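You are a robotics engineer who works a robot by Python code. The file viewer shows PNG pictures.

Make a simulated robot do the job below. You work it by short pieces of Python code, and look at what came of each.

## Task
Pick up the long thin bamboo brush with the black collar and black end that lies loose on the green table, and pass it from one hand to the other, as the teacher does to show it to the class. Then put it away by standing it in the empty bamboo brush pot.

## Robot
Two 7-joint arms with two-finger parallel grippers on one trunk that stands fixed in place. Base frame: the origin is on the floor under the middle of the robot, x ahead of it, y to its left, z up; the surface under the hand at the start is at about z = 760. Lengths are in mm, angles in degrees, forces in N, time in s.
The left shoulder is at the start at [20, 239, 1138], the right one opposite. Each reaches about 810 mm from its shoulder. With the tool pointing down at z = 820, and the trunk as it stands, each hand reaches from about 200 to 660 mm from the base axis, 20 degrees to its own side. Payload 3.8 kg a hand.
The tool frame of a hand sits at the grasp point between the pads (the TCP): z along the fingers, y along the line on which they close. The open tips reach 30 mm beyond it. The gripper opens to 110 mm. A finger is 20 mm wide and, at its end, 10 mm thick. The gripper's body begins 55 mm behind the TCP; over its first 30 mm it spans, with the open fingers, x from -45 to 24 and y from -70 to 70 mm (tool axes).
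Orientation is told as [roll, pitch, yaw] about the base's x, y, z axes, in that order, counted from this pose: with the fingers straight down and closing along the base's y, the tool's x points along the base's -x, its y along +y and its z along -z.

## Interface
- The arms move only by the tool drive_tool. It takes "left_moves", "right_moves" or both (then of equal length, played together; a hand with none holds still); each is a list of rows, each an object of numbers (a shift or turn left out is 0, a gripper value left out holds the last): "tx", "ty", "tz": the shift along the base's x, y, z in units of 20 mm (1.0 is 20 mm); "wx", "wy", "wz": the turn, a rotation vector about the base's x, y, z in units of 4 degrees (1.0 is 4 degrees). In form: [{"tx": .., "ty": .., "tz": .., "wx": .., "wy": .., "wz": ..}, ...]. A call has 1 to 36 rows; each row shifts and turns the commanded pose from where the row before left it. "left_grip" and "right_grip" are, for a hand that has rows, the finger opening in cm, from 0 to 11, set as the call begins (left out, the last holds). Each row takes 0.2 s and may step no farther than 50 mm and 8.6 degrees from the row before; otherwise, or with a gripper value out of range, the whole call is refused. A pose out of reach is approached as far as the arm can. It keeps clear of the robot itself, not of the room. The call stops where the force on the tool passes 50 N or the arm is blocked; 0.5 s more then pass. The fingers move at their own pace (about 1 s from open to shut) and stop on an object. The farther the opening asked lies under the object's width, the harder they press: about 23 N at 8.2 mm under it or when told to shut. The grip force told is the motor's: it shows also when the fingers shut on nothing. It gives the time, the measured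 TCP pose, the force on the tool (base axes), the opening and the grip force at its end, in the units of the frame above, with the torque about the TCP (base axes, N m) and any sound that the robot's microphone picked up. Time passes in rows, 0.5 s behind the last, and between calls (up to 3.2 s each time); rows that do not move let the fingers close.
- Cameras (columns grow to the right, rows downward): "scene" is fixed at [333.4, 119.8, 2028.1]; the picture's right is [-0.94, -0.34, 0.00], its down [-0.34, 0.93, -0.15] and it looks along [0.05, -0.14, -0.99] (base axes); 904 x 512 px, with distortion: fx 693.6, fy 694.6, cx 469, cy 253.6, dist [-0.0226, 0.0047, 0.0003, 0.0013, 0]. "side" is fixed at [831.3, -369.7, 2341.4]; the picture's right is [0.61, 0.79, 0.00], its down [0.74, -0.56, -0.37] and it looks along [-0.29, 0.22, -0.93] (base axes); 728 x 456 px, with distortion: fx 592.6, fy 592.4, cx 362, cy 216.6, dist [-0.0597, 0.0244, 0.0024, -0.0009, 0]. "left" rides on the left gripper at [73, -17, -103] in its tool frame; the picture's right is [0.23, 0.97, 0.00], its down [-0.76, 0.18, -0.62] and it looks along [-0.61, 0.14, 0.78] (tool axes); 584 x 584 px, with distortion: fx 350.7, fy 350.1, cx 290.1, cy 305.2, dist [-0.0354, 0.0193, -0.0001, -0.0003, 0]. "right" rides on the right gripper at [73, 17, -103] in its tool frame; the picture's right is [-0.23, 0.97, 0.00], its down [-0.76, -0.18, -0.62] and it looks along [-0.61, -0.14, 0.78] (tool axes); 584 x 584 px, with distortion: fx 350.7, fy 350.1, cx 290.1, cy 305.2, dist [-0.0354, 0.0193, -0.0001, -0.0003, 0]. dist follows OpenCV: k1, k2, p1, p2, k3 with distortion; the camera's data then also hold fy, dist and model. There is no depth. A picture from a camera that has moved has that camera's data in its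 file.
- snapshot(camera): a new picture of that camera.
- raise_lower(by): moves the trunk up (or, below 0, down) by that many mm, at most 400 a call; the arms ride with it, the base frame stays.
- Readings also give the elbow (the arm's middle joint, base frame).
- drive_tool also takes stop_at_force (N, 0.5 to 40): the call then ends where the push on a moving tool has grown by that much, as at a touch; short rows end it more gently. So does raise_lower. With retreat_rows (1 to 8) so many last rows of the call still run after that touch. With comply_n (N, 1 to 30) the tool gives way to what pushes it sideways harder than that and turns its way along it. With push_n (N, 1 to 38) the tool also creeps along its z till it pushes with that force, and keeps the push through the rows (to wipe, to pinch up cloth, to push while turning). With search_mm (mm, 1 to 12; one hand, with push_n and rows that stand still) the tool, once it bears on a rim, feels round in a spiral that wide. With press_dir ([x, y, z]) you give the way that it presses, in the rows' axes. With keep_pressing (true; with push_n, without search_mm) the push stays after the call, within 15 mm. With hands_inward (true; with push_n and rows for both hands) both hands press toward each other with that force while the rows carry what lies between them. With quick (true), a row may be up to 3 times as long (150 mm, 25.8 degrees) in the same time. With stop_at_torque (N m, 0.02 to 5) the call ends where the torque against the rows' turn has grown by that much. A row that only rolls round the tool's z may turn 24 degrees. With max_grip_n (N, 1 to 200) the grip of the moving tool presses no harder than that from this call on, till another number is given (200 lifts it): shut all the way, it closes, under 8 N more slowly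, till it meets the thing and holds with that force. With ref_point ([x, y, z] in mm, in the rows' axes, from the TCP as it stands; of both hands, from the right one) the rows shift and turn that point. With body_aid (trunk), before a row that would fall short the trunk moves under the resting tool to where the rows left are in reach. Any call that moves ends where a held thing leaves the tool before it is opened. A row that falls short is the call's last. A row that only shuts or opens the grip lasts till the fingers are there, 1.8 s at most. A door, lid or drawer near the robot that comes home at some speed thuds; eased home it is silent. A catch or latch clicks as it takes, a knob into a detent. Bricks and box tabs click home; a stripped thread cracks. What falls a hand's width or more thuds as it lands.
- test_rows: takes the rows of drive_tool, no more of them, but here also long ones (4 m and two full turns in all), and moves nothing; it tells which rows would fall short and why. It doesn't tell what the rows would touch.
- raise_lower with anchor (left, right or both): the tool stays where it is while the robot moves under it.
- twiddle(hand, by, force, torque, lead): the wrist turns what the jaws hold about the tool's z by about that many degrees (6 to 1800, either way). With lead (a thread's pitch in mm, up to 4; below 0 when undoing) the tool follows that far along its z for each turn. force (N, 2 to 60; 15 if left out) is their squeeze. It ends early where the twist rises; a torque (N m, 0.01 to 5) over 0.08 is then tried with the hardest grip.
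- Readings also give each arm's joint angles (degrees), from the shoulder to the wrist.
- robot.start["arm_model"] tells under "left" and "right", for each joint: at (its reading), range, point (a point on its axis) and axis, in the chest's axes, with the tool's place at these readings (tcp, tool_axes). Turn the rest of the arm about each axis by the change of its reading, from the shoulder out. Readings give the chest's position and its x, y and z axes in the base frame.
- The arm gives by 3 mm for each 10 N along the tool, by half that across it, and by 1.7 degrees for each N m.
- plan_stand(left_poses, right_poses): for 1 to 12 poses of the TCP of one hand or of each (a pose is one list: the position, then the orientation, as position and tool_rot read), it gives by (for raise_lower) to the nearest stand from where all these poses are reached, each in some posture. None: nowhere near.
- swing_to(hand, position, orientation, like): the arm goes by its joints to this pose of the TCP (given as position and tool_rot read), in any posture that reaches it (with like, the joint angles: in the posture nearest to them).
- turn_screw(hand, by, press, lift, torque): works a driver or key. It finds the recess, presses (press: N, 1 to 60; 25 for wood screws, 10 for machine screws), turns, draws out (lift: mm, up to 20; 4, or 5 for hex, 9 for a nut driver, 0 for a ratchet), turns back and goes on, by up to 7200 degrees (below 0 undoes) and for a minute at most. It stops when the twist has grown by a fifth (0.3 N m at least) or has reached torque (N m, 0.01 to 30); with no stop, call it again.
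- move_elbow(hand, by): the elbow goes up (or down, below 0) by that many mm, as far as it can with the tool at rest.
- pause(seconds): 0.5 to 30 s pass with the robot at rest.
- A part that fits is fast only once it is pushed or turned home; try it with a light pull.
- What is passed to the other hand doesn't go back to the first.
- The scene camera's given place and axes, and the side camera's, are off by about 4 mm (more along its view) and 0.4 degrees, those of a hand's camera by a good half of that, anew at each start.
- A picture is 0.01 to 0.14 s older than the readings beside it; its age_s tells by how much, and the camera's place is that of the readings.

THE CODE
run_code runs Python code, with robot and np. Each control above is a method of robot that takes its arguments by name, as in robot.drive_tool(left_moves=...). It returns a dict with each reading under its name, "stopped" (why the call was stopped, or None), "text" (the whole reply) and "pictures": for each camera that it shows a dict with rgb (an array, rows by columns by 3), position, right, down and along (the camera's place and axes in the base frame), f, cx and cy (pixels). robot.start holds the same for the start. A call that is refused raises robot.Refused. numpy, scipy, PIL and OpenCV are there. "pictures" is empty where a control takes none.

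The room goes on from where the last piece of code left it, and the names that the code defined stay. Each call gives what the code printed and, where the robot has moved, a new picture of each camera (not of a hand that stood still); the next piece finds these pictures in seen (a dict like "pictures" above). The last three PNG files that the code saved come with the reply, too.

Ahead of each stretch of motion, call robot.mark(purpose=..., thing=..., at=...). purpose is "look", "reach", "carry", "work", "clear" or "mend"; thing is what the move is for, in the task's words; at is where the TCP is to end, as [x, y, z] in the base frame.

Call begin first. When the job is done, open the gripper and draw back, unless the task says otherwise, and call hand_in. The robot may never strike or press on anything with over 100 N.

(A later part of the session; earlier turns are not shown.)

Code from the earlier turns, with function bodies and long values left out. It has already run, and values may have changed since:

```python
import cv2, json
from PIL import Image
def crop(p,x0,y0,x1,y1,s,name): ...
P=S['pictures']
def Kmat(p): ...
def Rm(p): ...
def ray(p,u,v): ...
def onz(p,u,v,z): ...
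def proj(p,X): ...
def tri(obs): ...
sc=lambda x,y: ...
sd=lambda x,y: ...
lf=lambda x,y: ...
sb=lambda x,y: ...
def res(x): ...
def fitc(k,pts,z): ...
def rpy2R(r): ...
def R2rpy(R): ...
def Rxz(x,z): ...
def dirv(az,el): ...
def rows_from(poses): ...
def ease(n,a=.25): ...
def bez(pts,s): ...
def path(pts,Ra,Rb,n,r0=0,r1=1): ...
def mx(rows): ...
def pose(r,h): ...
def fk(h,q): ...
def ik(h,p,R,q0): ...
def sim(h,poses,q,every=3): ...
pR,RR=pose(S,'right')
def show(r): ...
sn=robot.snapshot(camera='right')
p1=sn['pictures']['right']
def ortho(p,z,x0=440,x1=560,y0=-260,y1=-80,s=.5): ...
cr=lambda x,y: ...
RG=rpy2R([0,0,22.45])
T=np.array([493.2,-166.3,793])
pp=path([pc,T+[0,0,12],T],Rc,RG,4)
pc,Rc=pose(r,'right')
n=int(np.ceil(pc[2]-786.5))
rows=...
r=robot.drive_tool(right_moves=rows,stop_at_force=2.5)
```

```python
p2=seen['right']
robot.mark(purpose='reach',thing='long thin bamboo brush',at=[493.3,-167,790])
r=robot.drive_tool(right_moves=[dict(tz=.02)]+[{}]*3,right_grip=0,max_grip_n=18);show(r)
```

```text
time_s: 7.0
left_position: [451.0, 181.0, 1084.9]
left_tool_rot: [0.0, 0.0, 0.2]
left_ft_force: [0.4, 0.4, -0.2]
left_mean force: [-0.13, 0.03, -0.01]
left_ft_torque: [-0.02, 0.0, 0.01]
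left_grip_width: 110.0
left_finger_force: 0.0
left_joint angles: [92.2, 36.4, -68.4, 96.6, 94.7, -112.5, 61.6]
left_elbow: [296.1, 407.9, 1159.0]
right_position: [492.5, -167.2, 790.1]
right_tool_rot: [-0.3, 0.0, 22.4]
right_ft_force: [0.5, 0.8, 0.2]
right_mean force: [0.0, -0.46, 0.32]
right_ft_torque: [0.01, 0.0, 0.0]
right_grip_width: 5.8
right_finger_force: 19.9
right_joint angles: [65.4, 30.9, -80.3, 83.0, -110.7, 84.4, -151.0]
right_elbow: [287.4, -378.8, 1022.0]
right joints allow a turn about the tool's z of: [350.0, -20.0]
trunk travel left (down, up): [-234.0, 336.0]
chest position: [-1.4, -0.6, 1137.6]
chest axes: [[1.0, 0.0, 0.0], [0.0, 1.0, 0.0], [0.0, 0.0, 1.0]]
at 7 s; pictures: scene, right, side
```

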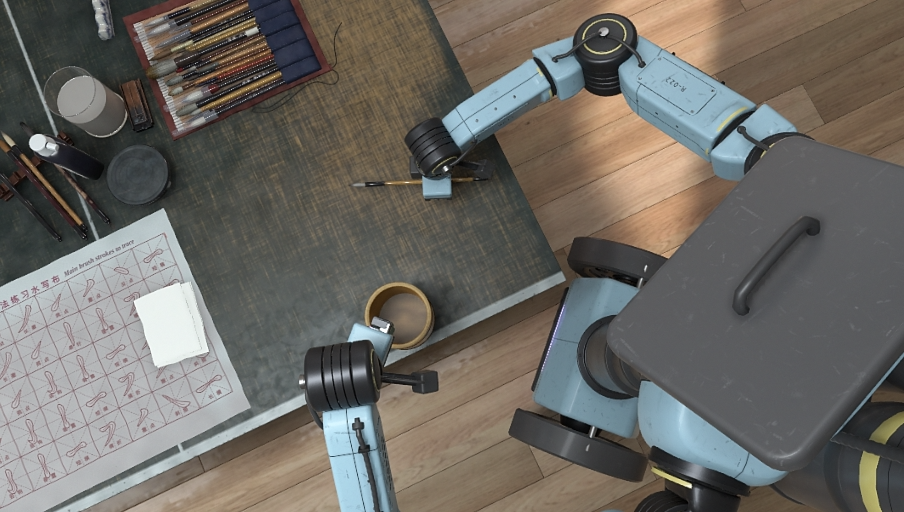

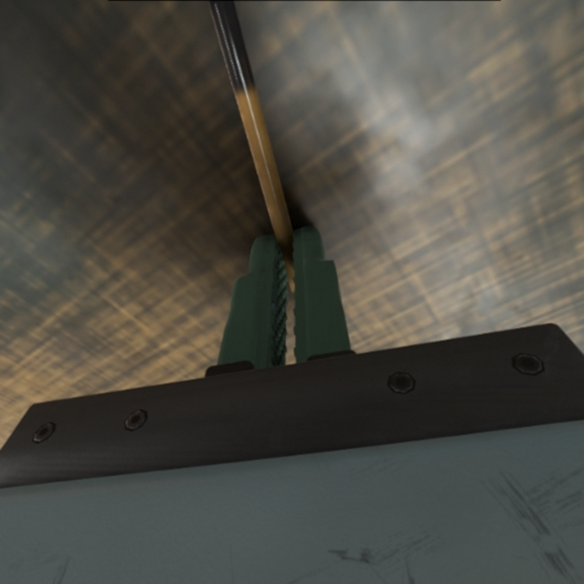

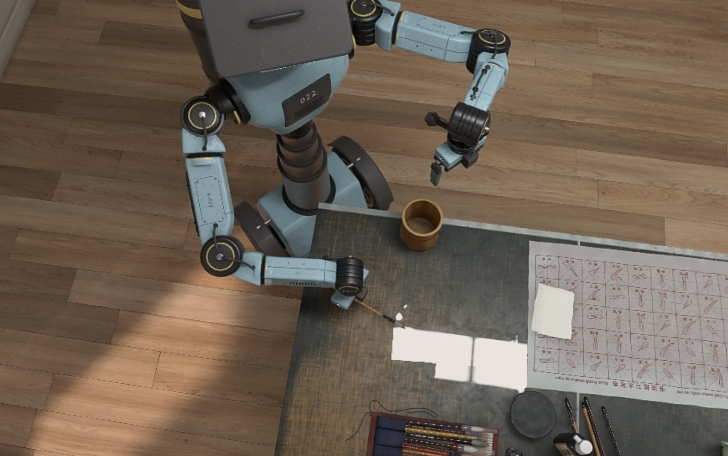

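```python
p3=seen['right']
pc,Rc=pose(r,'right');pL,RL=pose(r,'left')
RH=Rxz([0,0,-1],dirv(45,-15));B=np.array([485,-70,1005.]);HR=B-26*RH[:,2]
u=-RH[:,0];GL=B+85*u
RLH=Rxz(u,dirv(-80,-15));AL=GL-70*RLH[:,2]
n=20
ppR=path([pc,pc+[0,0,130],HR+[0,-30,-10],HR],Rc,RH,n,.08,1)
ppL=path([pL,AL-90*RLH[:,2],AL],RL,RLH,n,0,1)
print(mx(rows_from(ppR)),mx(rows_from(ppL)),HR,GL,AL,np.degrees(np.arcsin(u@RLH[:,2])))
for (a,Ra),(b,Rb) in list(zip(ppR,ppL))[::2]:
    br=np.array([a+Ra@[x,0,26] for x in np.linspace(90,-175,30)])
    fl=np.array([b+Rb@[0,y,30] for y in (-30,0,30)])
    print(br[0],br[-1],round(np.linalg.norm(br[:,None]-fl[None],axis=2).min()))
sim('right',ppR,r['right_joint angles'],5);q=sim('left',ppL+[(GL,RLH)],r['left_joint angles'],5)
print(robot.test_rows(right_moves=rows_from(ppR)+[{}],left_moves=rows_from(ppL+[(GL,RLH)]))['text'])
```

```text
(np.float64(22.25058090168765), np.float64(5.645401563124074)) (np.float64(12.197788260631956), np.float64(8.544011840109922)) [ 467.24  -87.76 1011.73] [ 500.56  -54.44 1087.1 ] [ 488.81   12.14 1105.22] -23.165856332988216
[ 409.34 -201.62  764.1 ] [ 654.35 -100.64  764.1 ] 425
[ 409.29 -201.52  774.5 ] [ 654.29 -100.53  774.5 ] 416
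[ 409.78 -200.23  800.8 ] [653.59 -96.9  810.91] 386
[ 414.31 -194.52  828.36] [648.02 -83.4  885.43] 324
[ 420.02 -183.04  853.21] [635.33 -69.47 957.95] 255
[ 427.03 -167.    874.07] [ 616.67  -56.96 1022.91] 189
[ 435.59 -147.52  891.08] [ 593.28  -46.87 1078.77] 130
[ 445.9  -125.82  904.3 ] [ 566.62  -40.05 1124.06] 84
[ 457.44 -104.33  913.3 ] [ 539.71  -37.23 1156.1 ] 57
[465.65 -90.86 917.12] [ 522.63  -37.51 1170.37] 43
[468.53 -86.47 918.07] [ 517.03  -37.97 1174.04] 37
0 [  65.   31.  -80.   83. -111.   84. -151.] 0.0 [ 286. -379. 1021.]
5 [  68.   36.  -77.   94. -110.   85. -149.] 0.0 [ 279. -406. 1042.]
10 [  67.   47.  -69.  116. -118.   70. -145.] 0.0 [ 243. -458. 1056.]
15 [  59.   52.  -63.  127. -136.   48. -142.] 0.0 [ 212. -478. 1036.]
20 [  50.   52.  -59.  127. -150.   35. -140.] 0.0 [ 197. -476. 1008.]
0 [  92.   36.  -68.   97.   95. -112.   62.] 0.0 [ 294.  407. 1159.]
5 [  91.   33.  -65.   86.  104. -111.   76.] 0.0 [ 304.  390. 1156.]
10 [ 85.  31. -60.  80. 118. -95. 105.] 0.0 [ 307.  384. 1126.]
15 [ 74.  36. -57.  92. 120. -63. 138.] 0.0 [ 289.  406. 1077.]
20 [ 70.  38. -60. 101. 112. -41. 159.] 0.0 [ 279.  414. 1061.]
21 [ 72.  28. -65.  95. 106. -37. 162.] 0.0 [ 306.  364. 1058.]
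every row is in reach
at 7 s; pictures: scene, side
```

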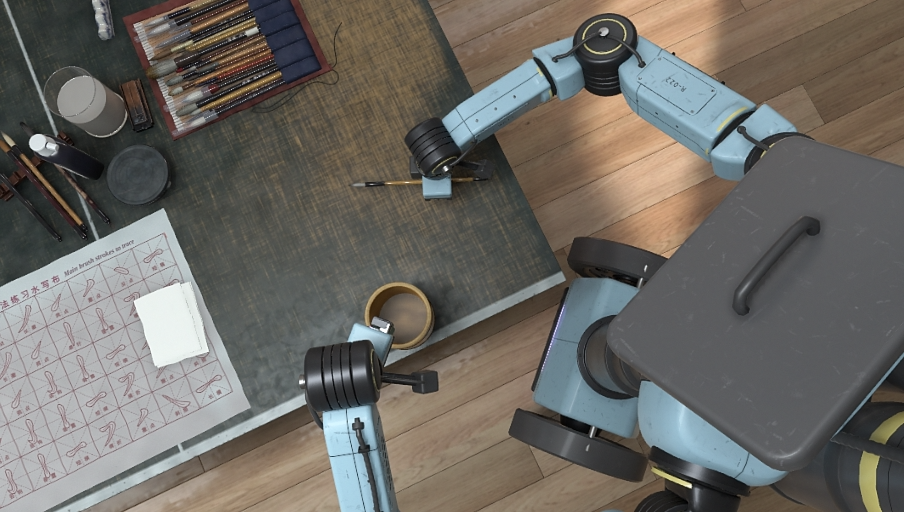

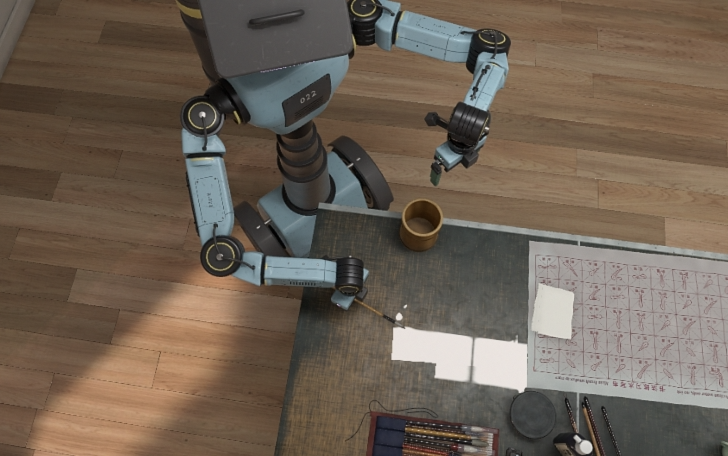

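```python
n=22
ppR=path([pc,pc+[0,0,130],HR+[0,-30,-10],HR],Rc,RH,n,.08,1)
ppL=path([pL,AL-90*RLH[:,2],AL],RL,RLH,n,0,1)
robot.mark(purpose='carry',thing='long thin bamboo brush',at=[float(v) for v in HR])
r=robot.drive_tool(right_moves=rows_from(ppR),left_moves=rows_from(ppL),left_grip=4.0);show(r)
```

```text
time_s: 10.7
left_position: [485.5, 37.6, 1110.2]
left_tool_rot: [5.9, 66.5, 95.5]
left_ft_force: [-0.5, -0.6, -1.0]
left_ft_torque: [0.02, 0.01, -0.02]
left_grip_width: 40.0
left_finger_force: 0.0
left_joint angles: [81.4, 39.0, -69.0, 92.9, 129.0, -54.5, 134.6]
left_elbow: [287.5, 422.0, 1108.0]
right_position: [468.1, -102.7, 1002.9]
right_tool_rot: [4.2, -62.7, 38.2]
right_ft_force: [0.4, 0.2, 1.0]
right_ft_torque: [0.02, -0.01, -0.01]
right_grip_width: 0.1
right_finger_force: 1.3
right_joint angles: [58.6, 52.7, -63.0, 127.3, -136.5, 46.5, -141.8]
right_elbow: [212.2, -480.6, 1037.9]
left joints allow a turn about the tool's z of: [320.0, -60.0]
right joints allow a turn about the tool's z of: [310.0, -80.0]
trunk travel left (down, up): [-234.0, 336.0]
chest position: [-1.4, -0.6, 1137.5]
chest axes: [[1.0, 0.0, 0.0], [0.0, 1.0, 0.0], [0.0, 0.0, 1.0]]
stopped in row 17 (right hand): the held thing left the tool; the commanded pose is now the measured one
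at 11 s; pictures: scene, right, left, side
```

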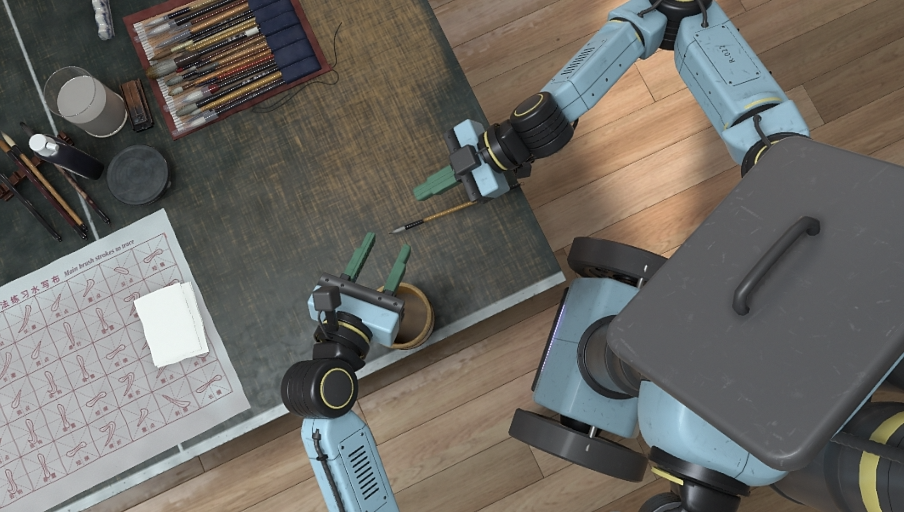

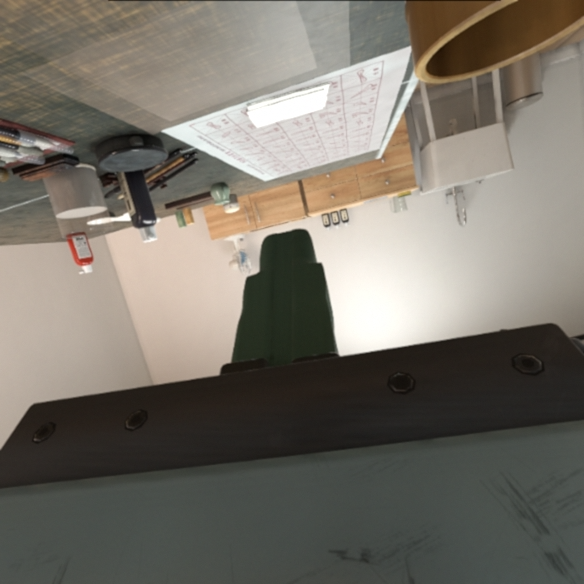

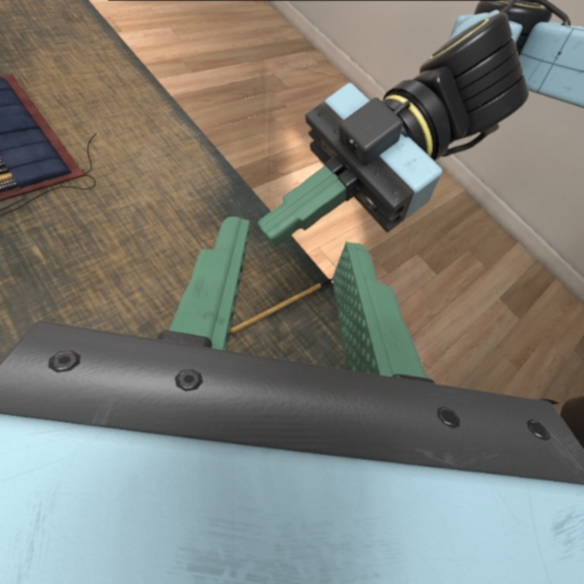

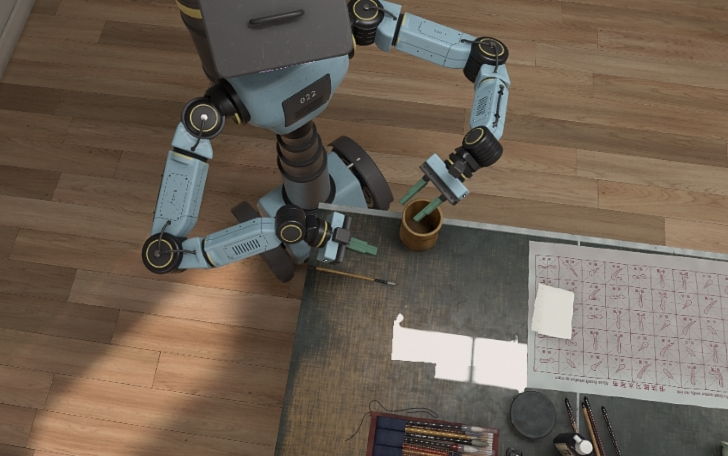

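```python
Q=dict(seen)
Q2={k:robot.snapshot(camera=k)['pictures'][k] for k in ('scene','side','left')}
def cropim(p,x0,y0,x1,y1,s): return Image.fromarray(np.asarray(p['rgb']).astype(np.uint8)).crop((x0,y0,x1,y1)).resize(((x1-x0)*s,(y1-y0)*s),Image.BICUBIC)
def hcat(ims,name):
    W=sum(i.width for i in ims);H=max(i.height for i in ims);o=Image.new('RGB',(W,H));x=0
    for i in ims:o.paste(i,(x,0));x+=i.width
    o.save(name)
hcat([cropim(Q2['scene'],380,160,540,250,5),cropim(Q2['side'],280,225,410,305,6)],'a.png')
crop(Q2['left'],200,150,420,370,5,'b.png')
g=lambda p:dict(rgb=255*(p['rgb']/255.)**.55)
hcat([cropim(g(p2),220,190,360,330,5),cropim(g(p3),220,190,360,330,5)],'c.png')
```

```text
at 11 s; pictures: a.png, b.png, c.png
```

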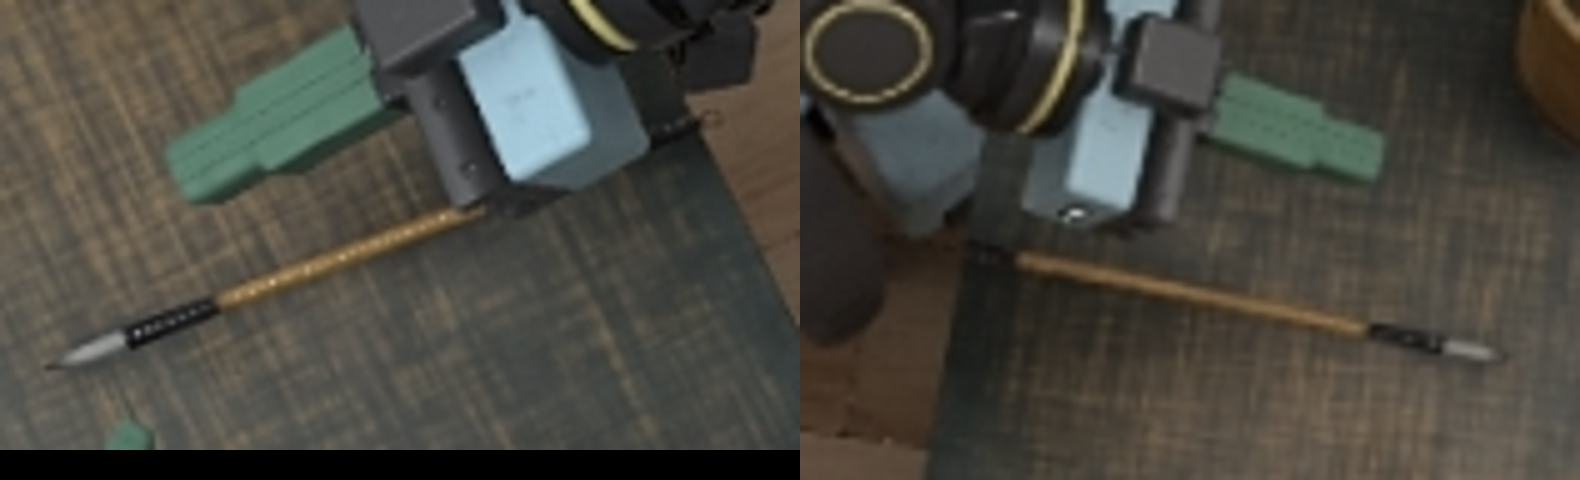

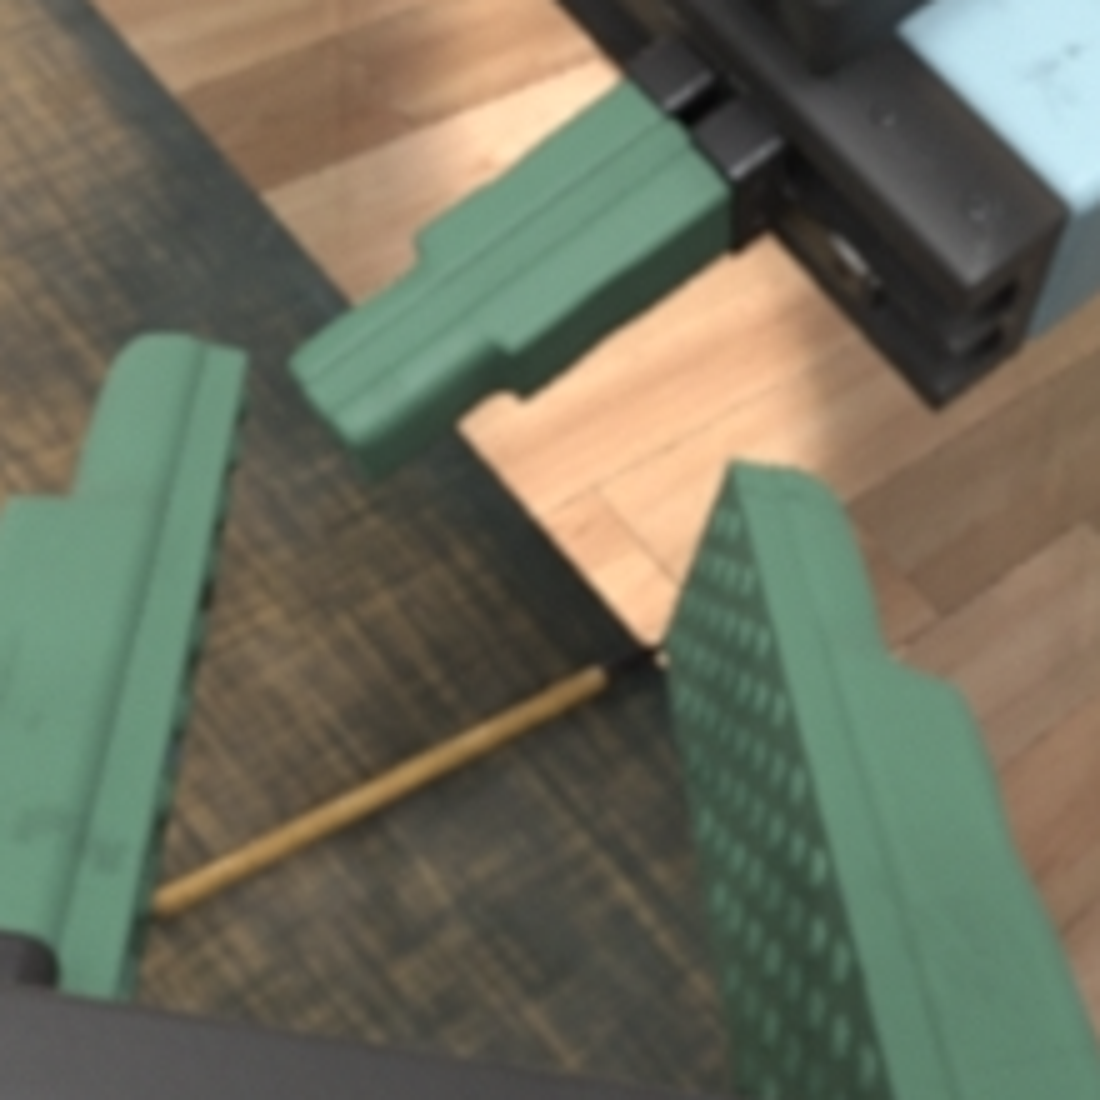

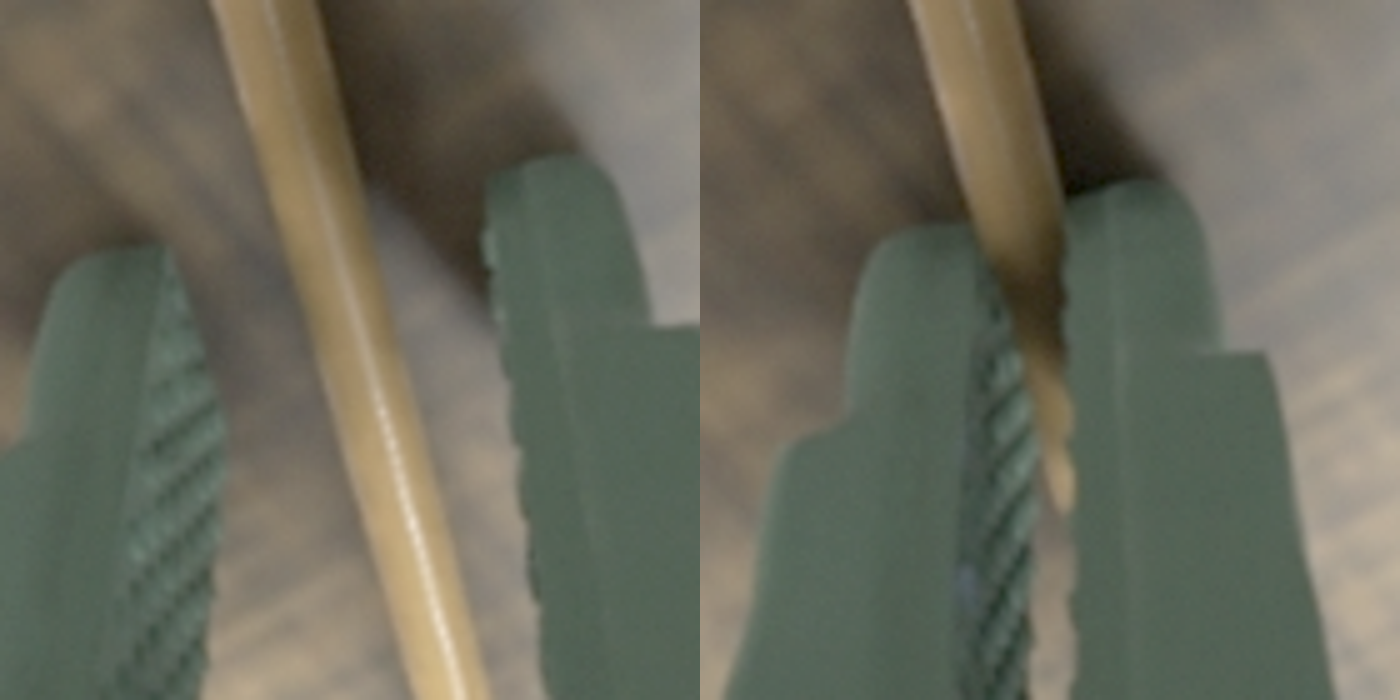

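```python
s2=lambda x,y:(380+x/5-.5,160+y/5-.5)
d2=lambda x,y:(280+(x-800)/6-.5,225+y/6-.5)
l2=lambda x,y:(200+x/5-.5,150+y/5-.5)
# offsets of the fixed cameras against the hand camera, from the first grasp
e0h=np.array([435.7,-190.1,764]);offS=e0h-onz(P['scene'],*sc(1066,236),764);offD=e0h-onz(P['side'],*sd(124,604),764);print(offS,offD)
N={}
for nme,q in dict(tip=(45,369),c0=(126,340),c1=(218,304),e1=(700,121)).items(): N[nme]=onz(Q2['scene'],*s2(*q),764)+offS;print(nme,N[nme])
for nme,q in dict(tip=(1508,357),c0=(1442,344),c1=(1370,329),e0=(1017,260)).items(): print(nme,onz(Q2['side'],*d2(*q),764)+offD)
print(onz(Q2['left'],*l2(603,677),764),onz(Q2['left'],*l2(160,902),764))
dv=N['c0']-N['e1'];dv/=np.linalg.norm(dv);az=np.degrees(np.arctan2(dv[1],dv[0]));G2=N['c1']-68*dv;print(az,G2)
print('edges',[onz(P['scene'],*q,759.5) for q in ((565,279),(428,0),(250,428))])
pc,Rc=pose(r,'right');RG=rpy2R([0,0,az]);A=np.array([G2[0],G2[1],820])
pp=path([pc,A+[0,-10,90],A],Rc,RG,13,0,.9);print(mx(rows_from(pp)))
sim('right',pp,r['right_joint angles'],4)
print(robot.test_rows(right_moves=rows_from(pp)+[dict(tz=-1.5)])['text'])
rr=robot.pause(seconds=.5);print(rr['text'])
```

```text
[-3.3   0.03  0.  ] [-6.23 -8.12  0.  ]
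tip [547.03 -39.82 764.  ]
c0 [522.69 -60.28 764.  ]
c1 [495.4  -84.66 764.  ]
e1 [ 350.47 -211.56  764.  ]
tip [545.09 -41.49 764.  ]
c0 [521.95 -61.67 764.  ]
c1 [496.35 -83.5  764.  ]
e0 [ 371.49 -192.82  764.  ]
[ 371.37 -197.65  764.  ] [494.96 -93.01 764.  ]
41.295654872093955 [ 444.31 -129.54  764.  ]
edges [array([215.54, -72.04, 759.5 ]), array([ 645.22, -499.94,  759.5 ]), array([658.19, 374.5 , 759.5 ])]
(np.float64(19.983498532368177), np.float64(7.154580736152201))
0 [  59.   53.  -63.  127. -136.   46. -142.] 0.0 [ 210. -480. 1036.]
4 [  63.   51.  -68.  124. -124.   58. -148.] 0.0 [ 223. -474. 1048.]
8 [  68.   41.  -76.  111. -112.   79. -154.] 0.0 [ 263. -431. 1048.]
12 [  68.   32.  -82.   97. -109.   88. -157.] 0.0 [ 289. -384. 1033.]
13 [  68.   32.  -83.   96. -109.   88. -157.] 0.0 [ 288. -384. 1032.]
every row is in reach
time_s: 11.3
left_position: [485.4, 37.6, 1110.2]
left_tool_rot: [5.6, 66.7, 95.5]
left_ft_force: [0.0, 0.4, 0.1]
left_mean force: [0.01, 0.36, 0.13]
left_ft_torque: [-0.05, 0.02, -0.01]
left_grip_width: 40.0
left_finger_force: 0.2
left_joint angles: [81.4, 39.0, -68.9, 92.9, 129.0, -54.5, 134.6]
left_elbow: [287.5, 422.0, 1108.0]
right_position: [468.0, -102.6, 1003.0]
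right_tool_rot: [4.2, -62.5, 38.2]
right_ft_force: [-0.5, -0.1, 0.0]
right_mean force: [-0.31, -0.63, -0.17]
right_ft_torque: [0.03, -0.03, 0.03]
right_grip_width: 0.1
right_finger_force: 1.7
right_joint angles: [58.6, 52.7, -63.0, 127.4, -136.5, 46.6, -141.8]
right_elbow: [212.2, -480.6, 1037.9]
trunk travel left (down, up): [-234.0, 336.0]
chest position: [-1.4, -0.6, 1137.5]
chest axes: [[1.0, 0.0, 0.0], [0.0, 1.0, 0.0], [0.0, 0.0, 1.0]]
at 11 s; pictures: scene, side
```

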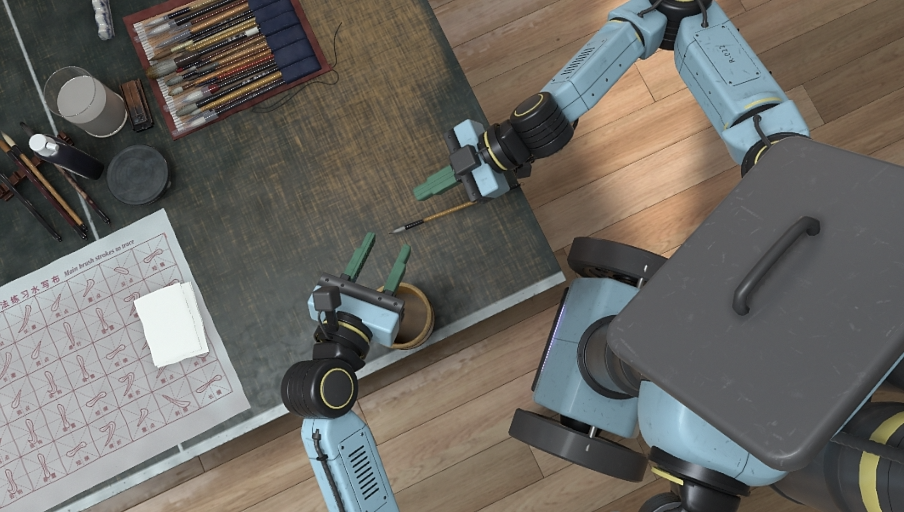

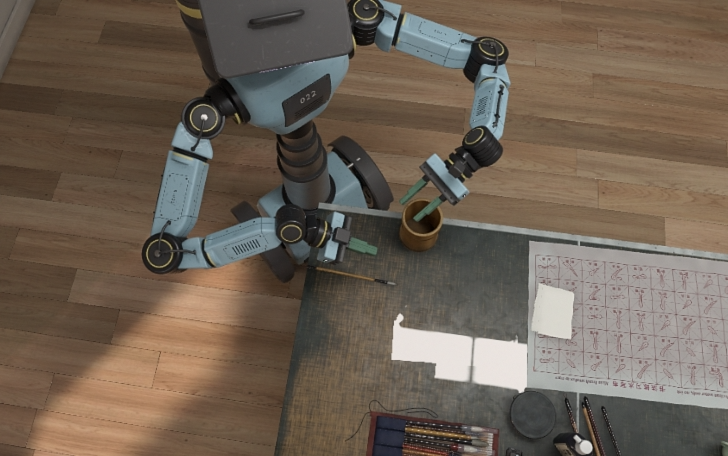

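```python
pc,Rc=pose(rr,'right');A=np.array([444.3,-130.3,815])
pp=path([pc,A+[0,-5,90],A],Rc,RG,13,0,.9)
robot.mark(purpose='mend',thing='long thin bamboo brush',at=[444.3,-130.3,790])
r=robot.drive_tool(right_moves=rows_from(pp),right_grip=2.8);show(r)
```

```text
time_s: 14.2
left_position: [485.5, 37.7, 1110.2]
left_tool_rot: [5.6, 66.7, 95.4]
left_ft_force: [0.4, 0.3, 0.3]
left_ft_torque: [0.01, 0.02, -0.01]
left_grip_width: 40.0
left_finger_force: 0.0
left_joint angles: [81.4, 39.0, -68.9, 92.9, 129.0, -54.5, 134.5]
left_elbow: [287.5, 422.0, 1108.0]
right_position: [445.5, -128.7, 814.4]
right_tool_rot: [0.0, 0.0, 41.2]
right_ft_force: [-0.8, 0.1, 0.3]
right_ft_torque: [0.01, 0.0, 0.03]
right_grip_width: 28.1
right_finger_force: 0.1
right_joint angles: [67.5, 31.7, -83.2, 96.3, -109.5, 87.0, -157.2]
right_elbow: [286.6, -380.3, 1028.7]
right joints allow a turn about the tool's z of: [350.0, -10.0]
trunk travel left (down, up): [-234.0, 336.0]
chest position: [-1.3, -0.6, 1137.5]
chest axes: [[1.0, 0.0, -0.0001], [0.0, 1.0, 0.0], [0.0001, 0.0, 1.0]]
at 14 s; pictures: scene, right, side
```

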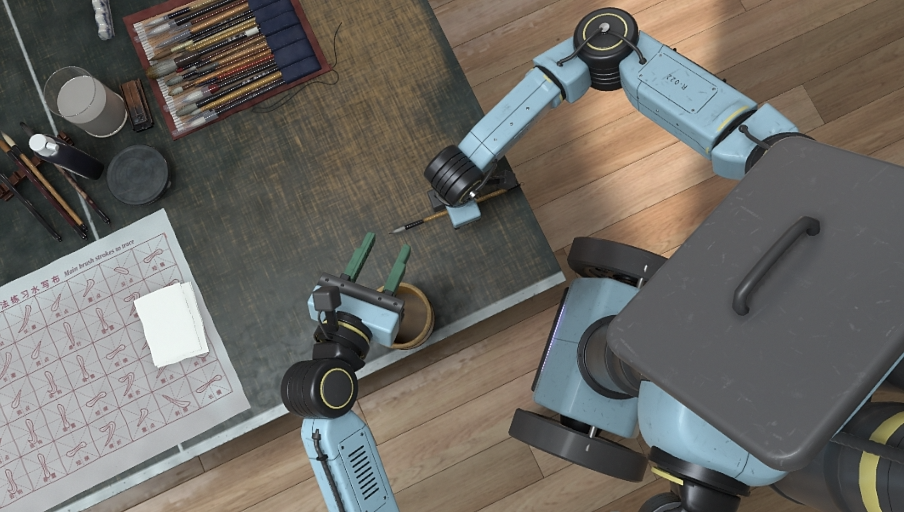

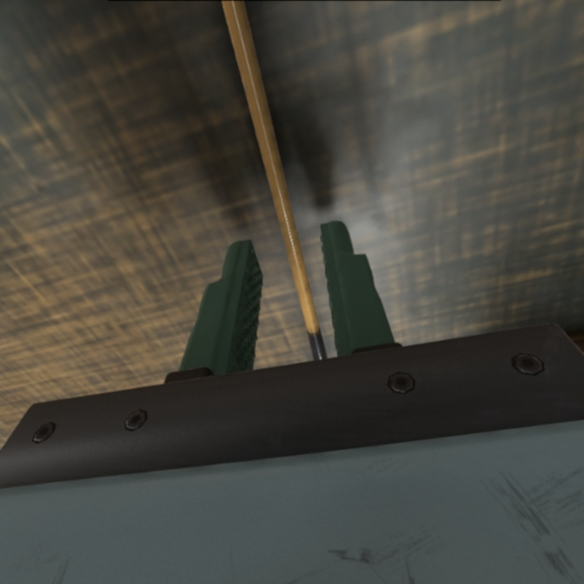

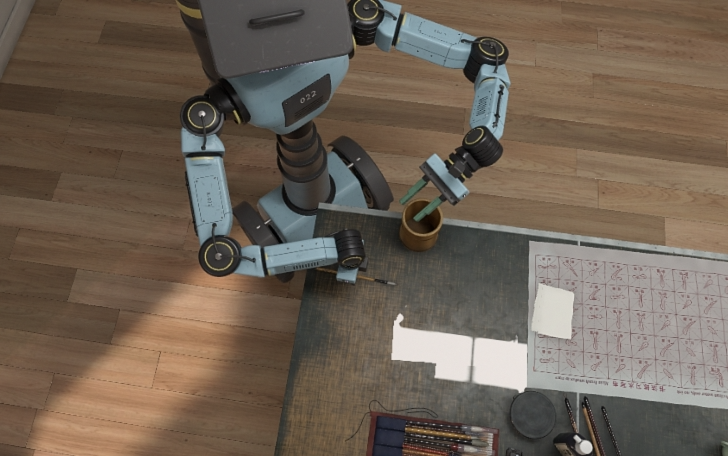

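```python
p4=seen['right'];pc,Rc=pose(r,'right')
def orthoT(p,pc,Rc,z,x0=-110,x1=80,y0=-20,y1=20,s=.125):
    xs,ys=np.meshgrid(np.arange(x0,x1,s),np.arange(y0,y1,s))
    uv=proj(p,pc+np.c_[xs.ravel(),ys.ravel(),np.full(xs.size,z)]@Rc.T).astype(np.float32)
    o=cv2.remap((255*(p['rgb']/255.)**.7).astype(np.uint8),uv[:,0].reshape(xs.shape),uv[:,1].reshape(xs.shape),cv2.INTER_CUBIC)
    for y in (-4,0,4): o[int((y-y0)/s),::6]=(255,0,0)
    for x in range(x0,x1,10): o[::6,int((x-x0)/s)]=(0,255,255) if x else (255,0,0)
    return o
o=[orthoT(p4,pc,Rc,pc[2]-762.5),orthoT(p3,np.array([492.5,-167.2,790.1]),rpy2R([-.3,0,22.4]),790.1-762.5)]
Image.fromarray(np.vstack(o)).save('a.png')
```

```text
at 14 s; pictures: a.png
```

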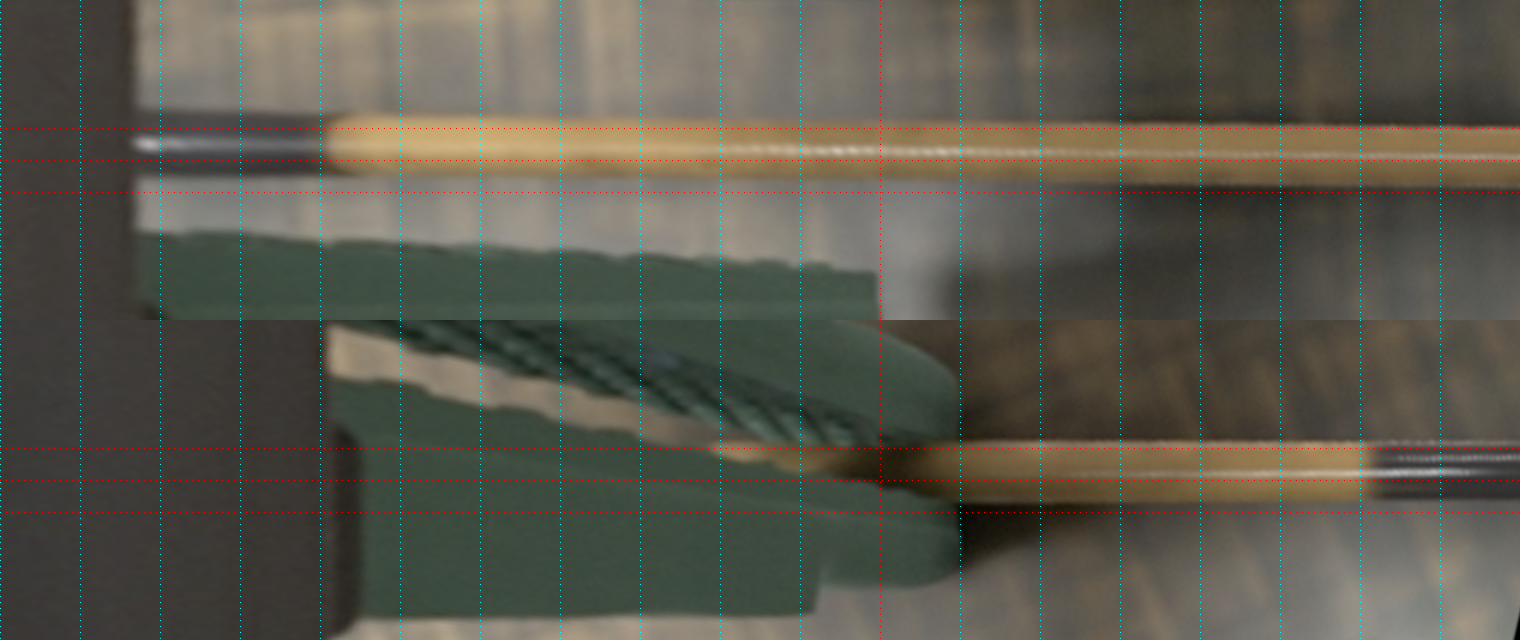

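```python
T=np.array([445.5,-128.7,792.5]);RG=rpy2R([0,0,41.6])
robot.mark(purpose='mend',thing='long thin bamboo brush',at=[445.5,-128.7,789.5])
r=robot.drive_tool(right_moves=rows_from(path([pc,T],Rc,RG,3)));print(r['right_position'],r['right_tool_rot'],r['right_ft_force'],r['stopped'])
r=robot.drive_tool(right_moves=[dict(tz=-.05)]*7,stop_at_force=2.5);print(r['right_position'],r['right_tool_rot'],r['right_ft_force'],r['stopped'])
p5=r['pictures'].get('right');r5=r
if r['right_position'][2]<790.5:
    r=robot.drive_tool(right_moves=[{}]*4,right_grip=0,max_grip_n=10);show(r)
```

```text
[444.8, -128.7, 792.6] [-0.1, 0.0, 41.8] [-1.0, -0.3, 0.5] None
[445.4, -129.9, 790.6] [-0.1, 0.1, 41.8] [-0.2, -0.4, 1.4] stopped in row 5 (right hand): the force on the tool changed by as much as was asked; the commanded pose now lies on the row's line, as far along as the tool got
at 17 s; pictures: scene, right, side
```

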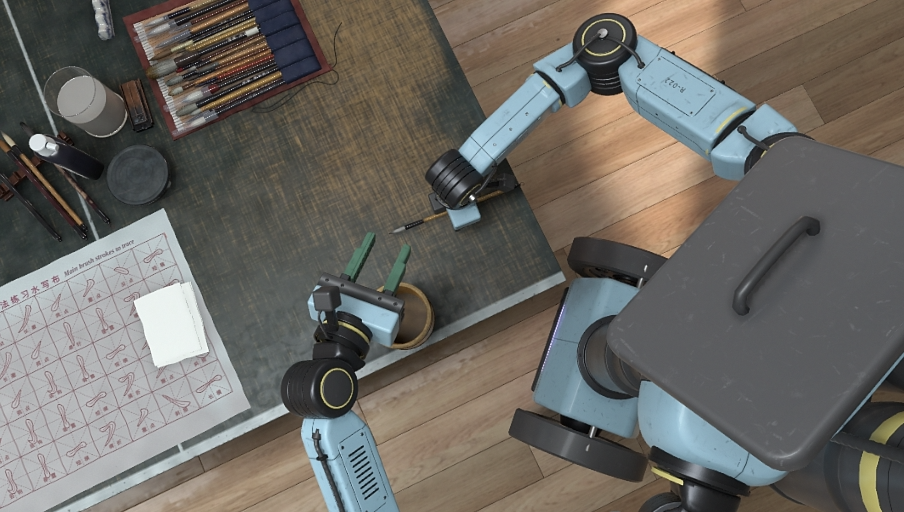

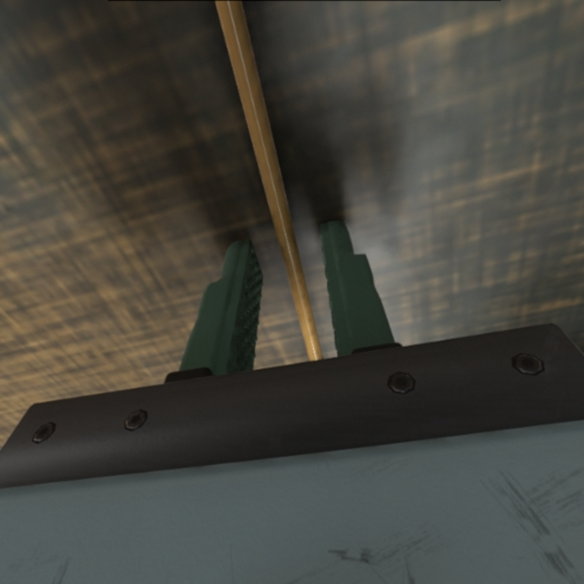

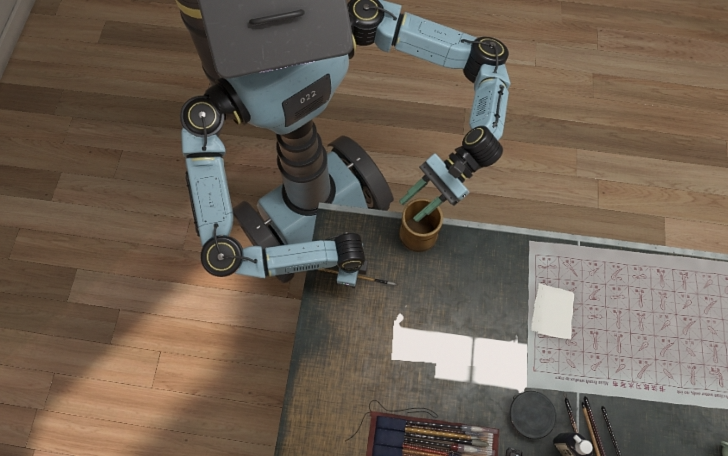

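```python
robot.mark(purpose='mend',thing='long thin bamboo brush',at=[445.5,-129.5,790])
r=robot.drive_tool(right_moves=[dict(tz=-.02)]+[{}]*3,right_grip=0,max_grip_n=11)
def brief(r,h): print(r['time_s'],{k[len(h)+1:]:v for k,v in r.items() if k.startswith(h+'_') and 'elbow' not in k},r['stopped'])
brief(r,'right');r6=r;p6=robot.snapshot(camera='right')['pictures']['right']
if 4<r['right_grip_width']<9:
    robot.mark(purpose='carry',thing='long thin bamboo brush',at=[452,-124,812])
    r=robot.drive_tool(right_moves=[dict(tz=.2),dict(tx=.1,ty=.1,tz=.5),dict(tx=.2,ty=.2,tz=.4)]);brief(r,'right')
    r7=r;p7=robot.snapshot(camera='right')['pictures']['right']
    r=robot.pause(seconds=1.5);brief(r,'right');r8=r;p8=robot.snapshot(camera='right')['pictures']['right']
    Image.fromarray(np.vstack([orthoT(p,*pose(q,'right'),27.5) for p,q in((p6,r6),(p7,r7),(p8,r8))])).save('a.png')
```

```text
18.8 {'position': [445.3, -129.5, 790.6], 'tool_rot': [0.0, 0.1, 41.8], 'ft_force': [0.4, -0.3, 3.0], 'mean force': [-0.55, -0.06, 2.53], 'ft_torque': [0.0, 0.05, -0.02], 'grip_width': 6.2, 'finger_force': 16.1, 'joint angles': [65.7, 31.1, -84.5, 94.1, -111.3, 84.3, -158.6]} None
19.8 {'position': [450.3, -122.6, 812.4], 'tool_rot': [0.0, 0.0, 41.6], 'ft_force': [0.0, -1.1, 0.4], 'ft_torque': [0.03, -0.01, 0.02], 'grip_width': 6.2, 'finger_force': 14.9, 'joint angles': [67.9, 30.3, -83.4, 94.2, -109.4, 86.6, -158.2]} None
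21.3 {'position': [450.3, -122.6, 812.2], 'tool_rot': [0.0, 0.0, 41.7], 'ft_force': [-0.3, -0.6, -0.3], 'mean force': [0.14, -0.24, -0.13], 'ft_torque': [-0.02, 0.02, -0.02], 'grip_width': 6.2, 'finger_force': 15.2, 'joint angles': [67.9, 30.3, -83.5, 94.2, -109.4, 86.6, -158.3]} None
at 21 s; pictures: scene, right, side, a.png
```

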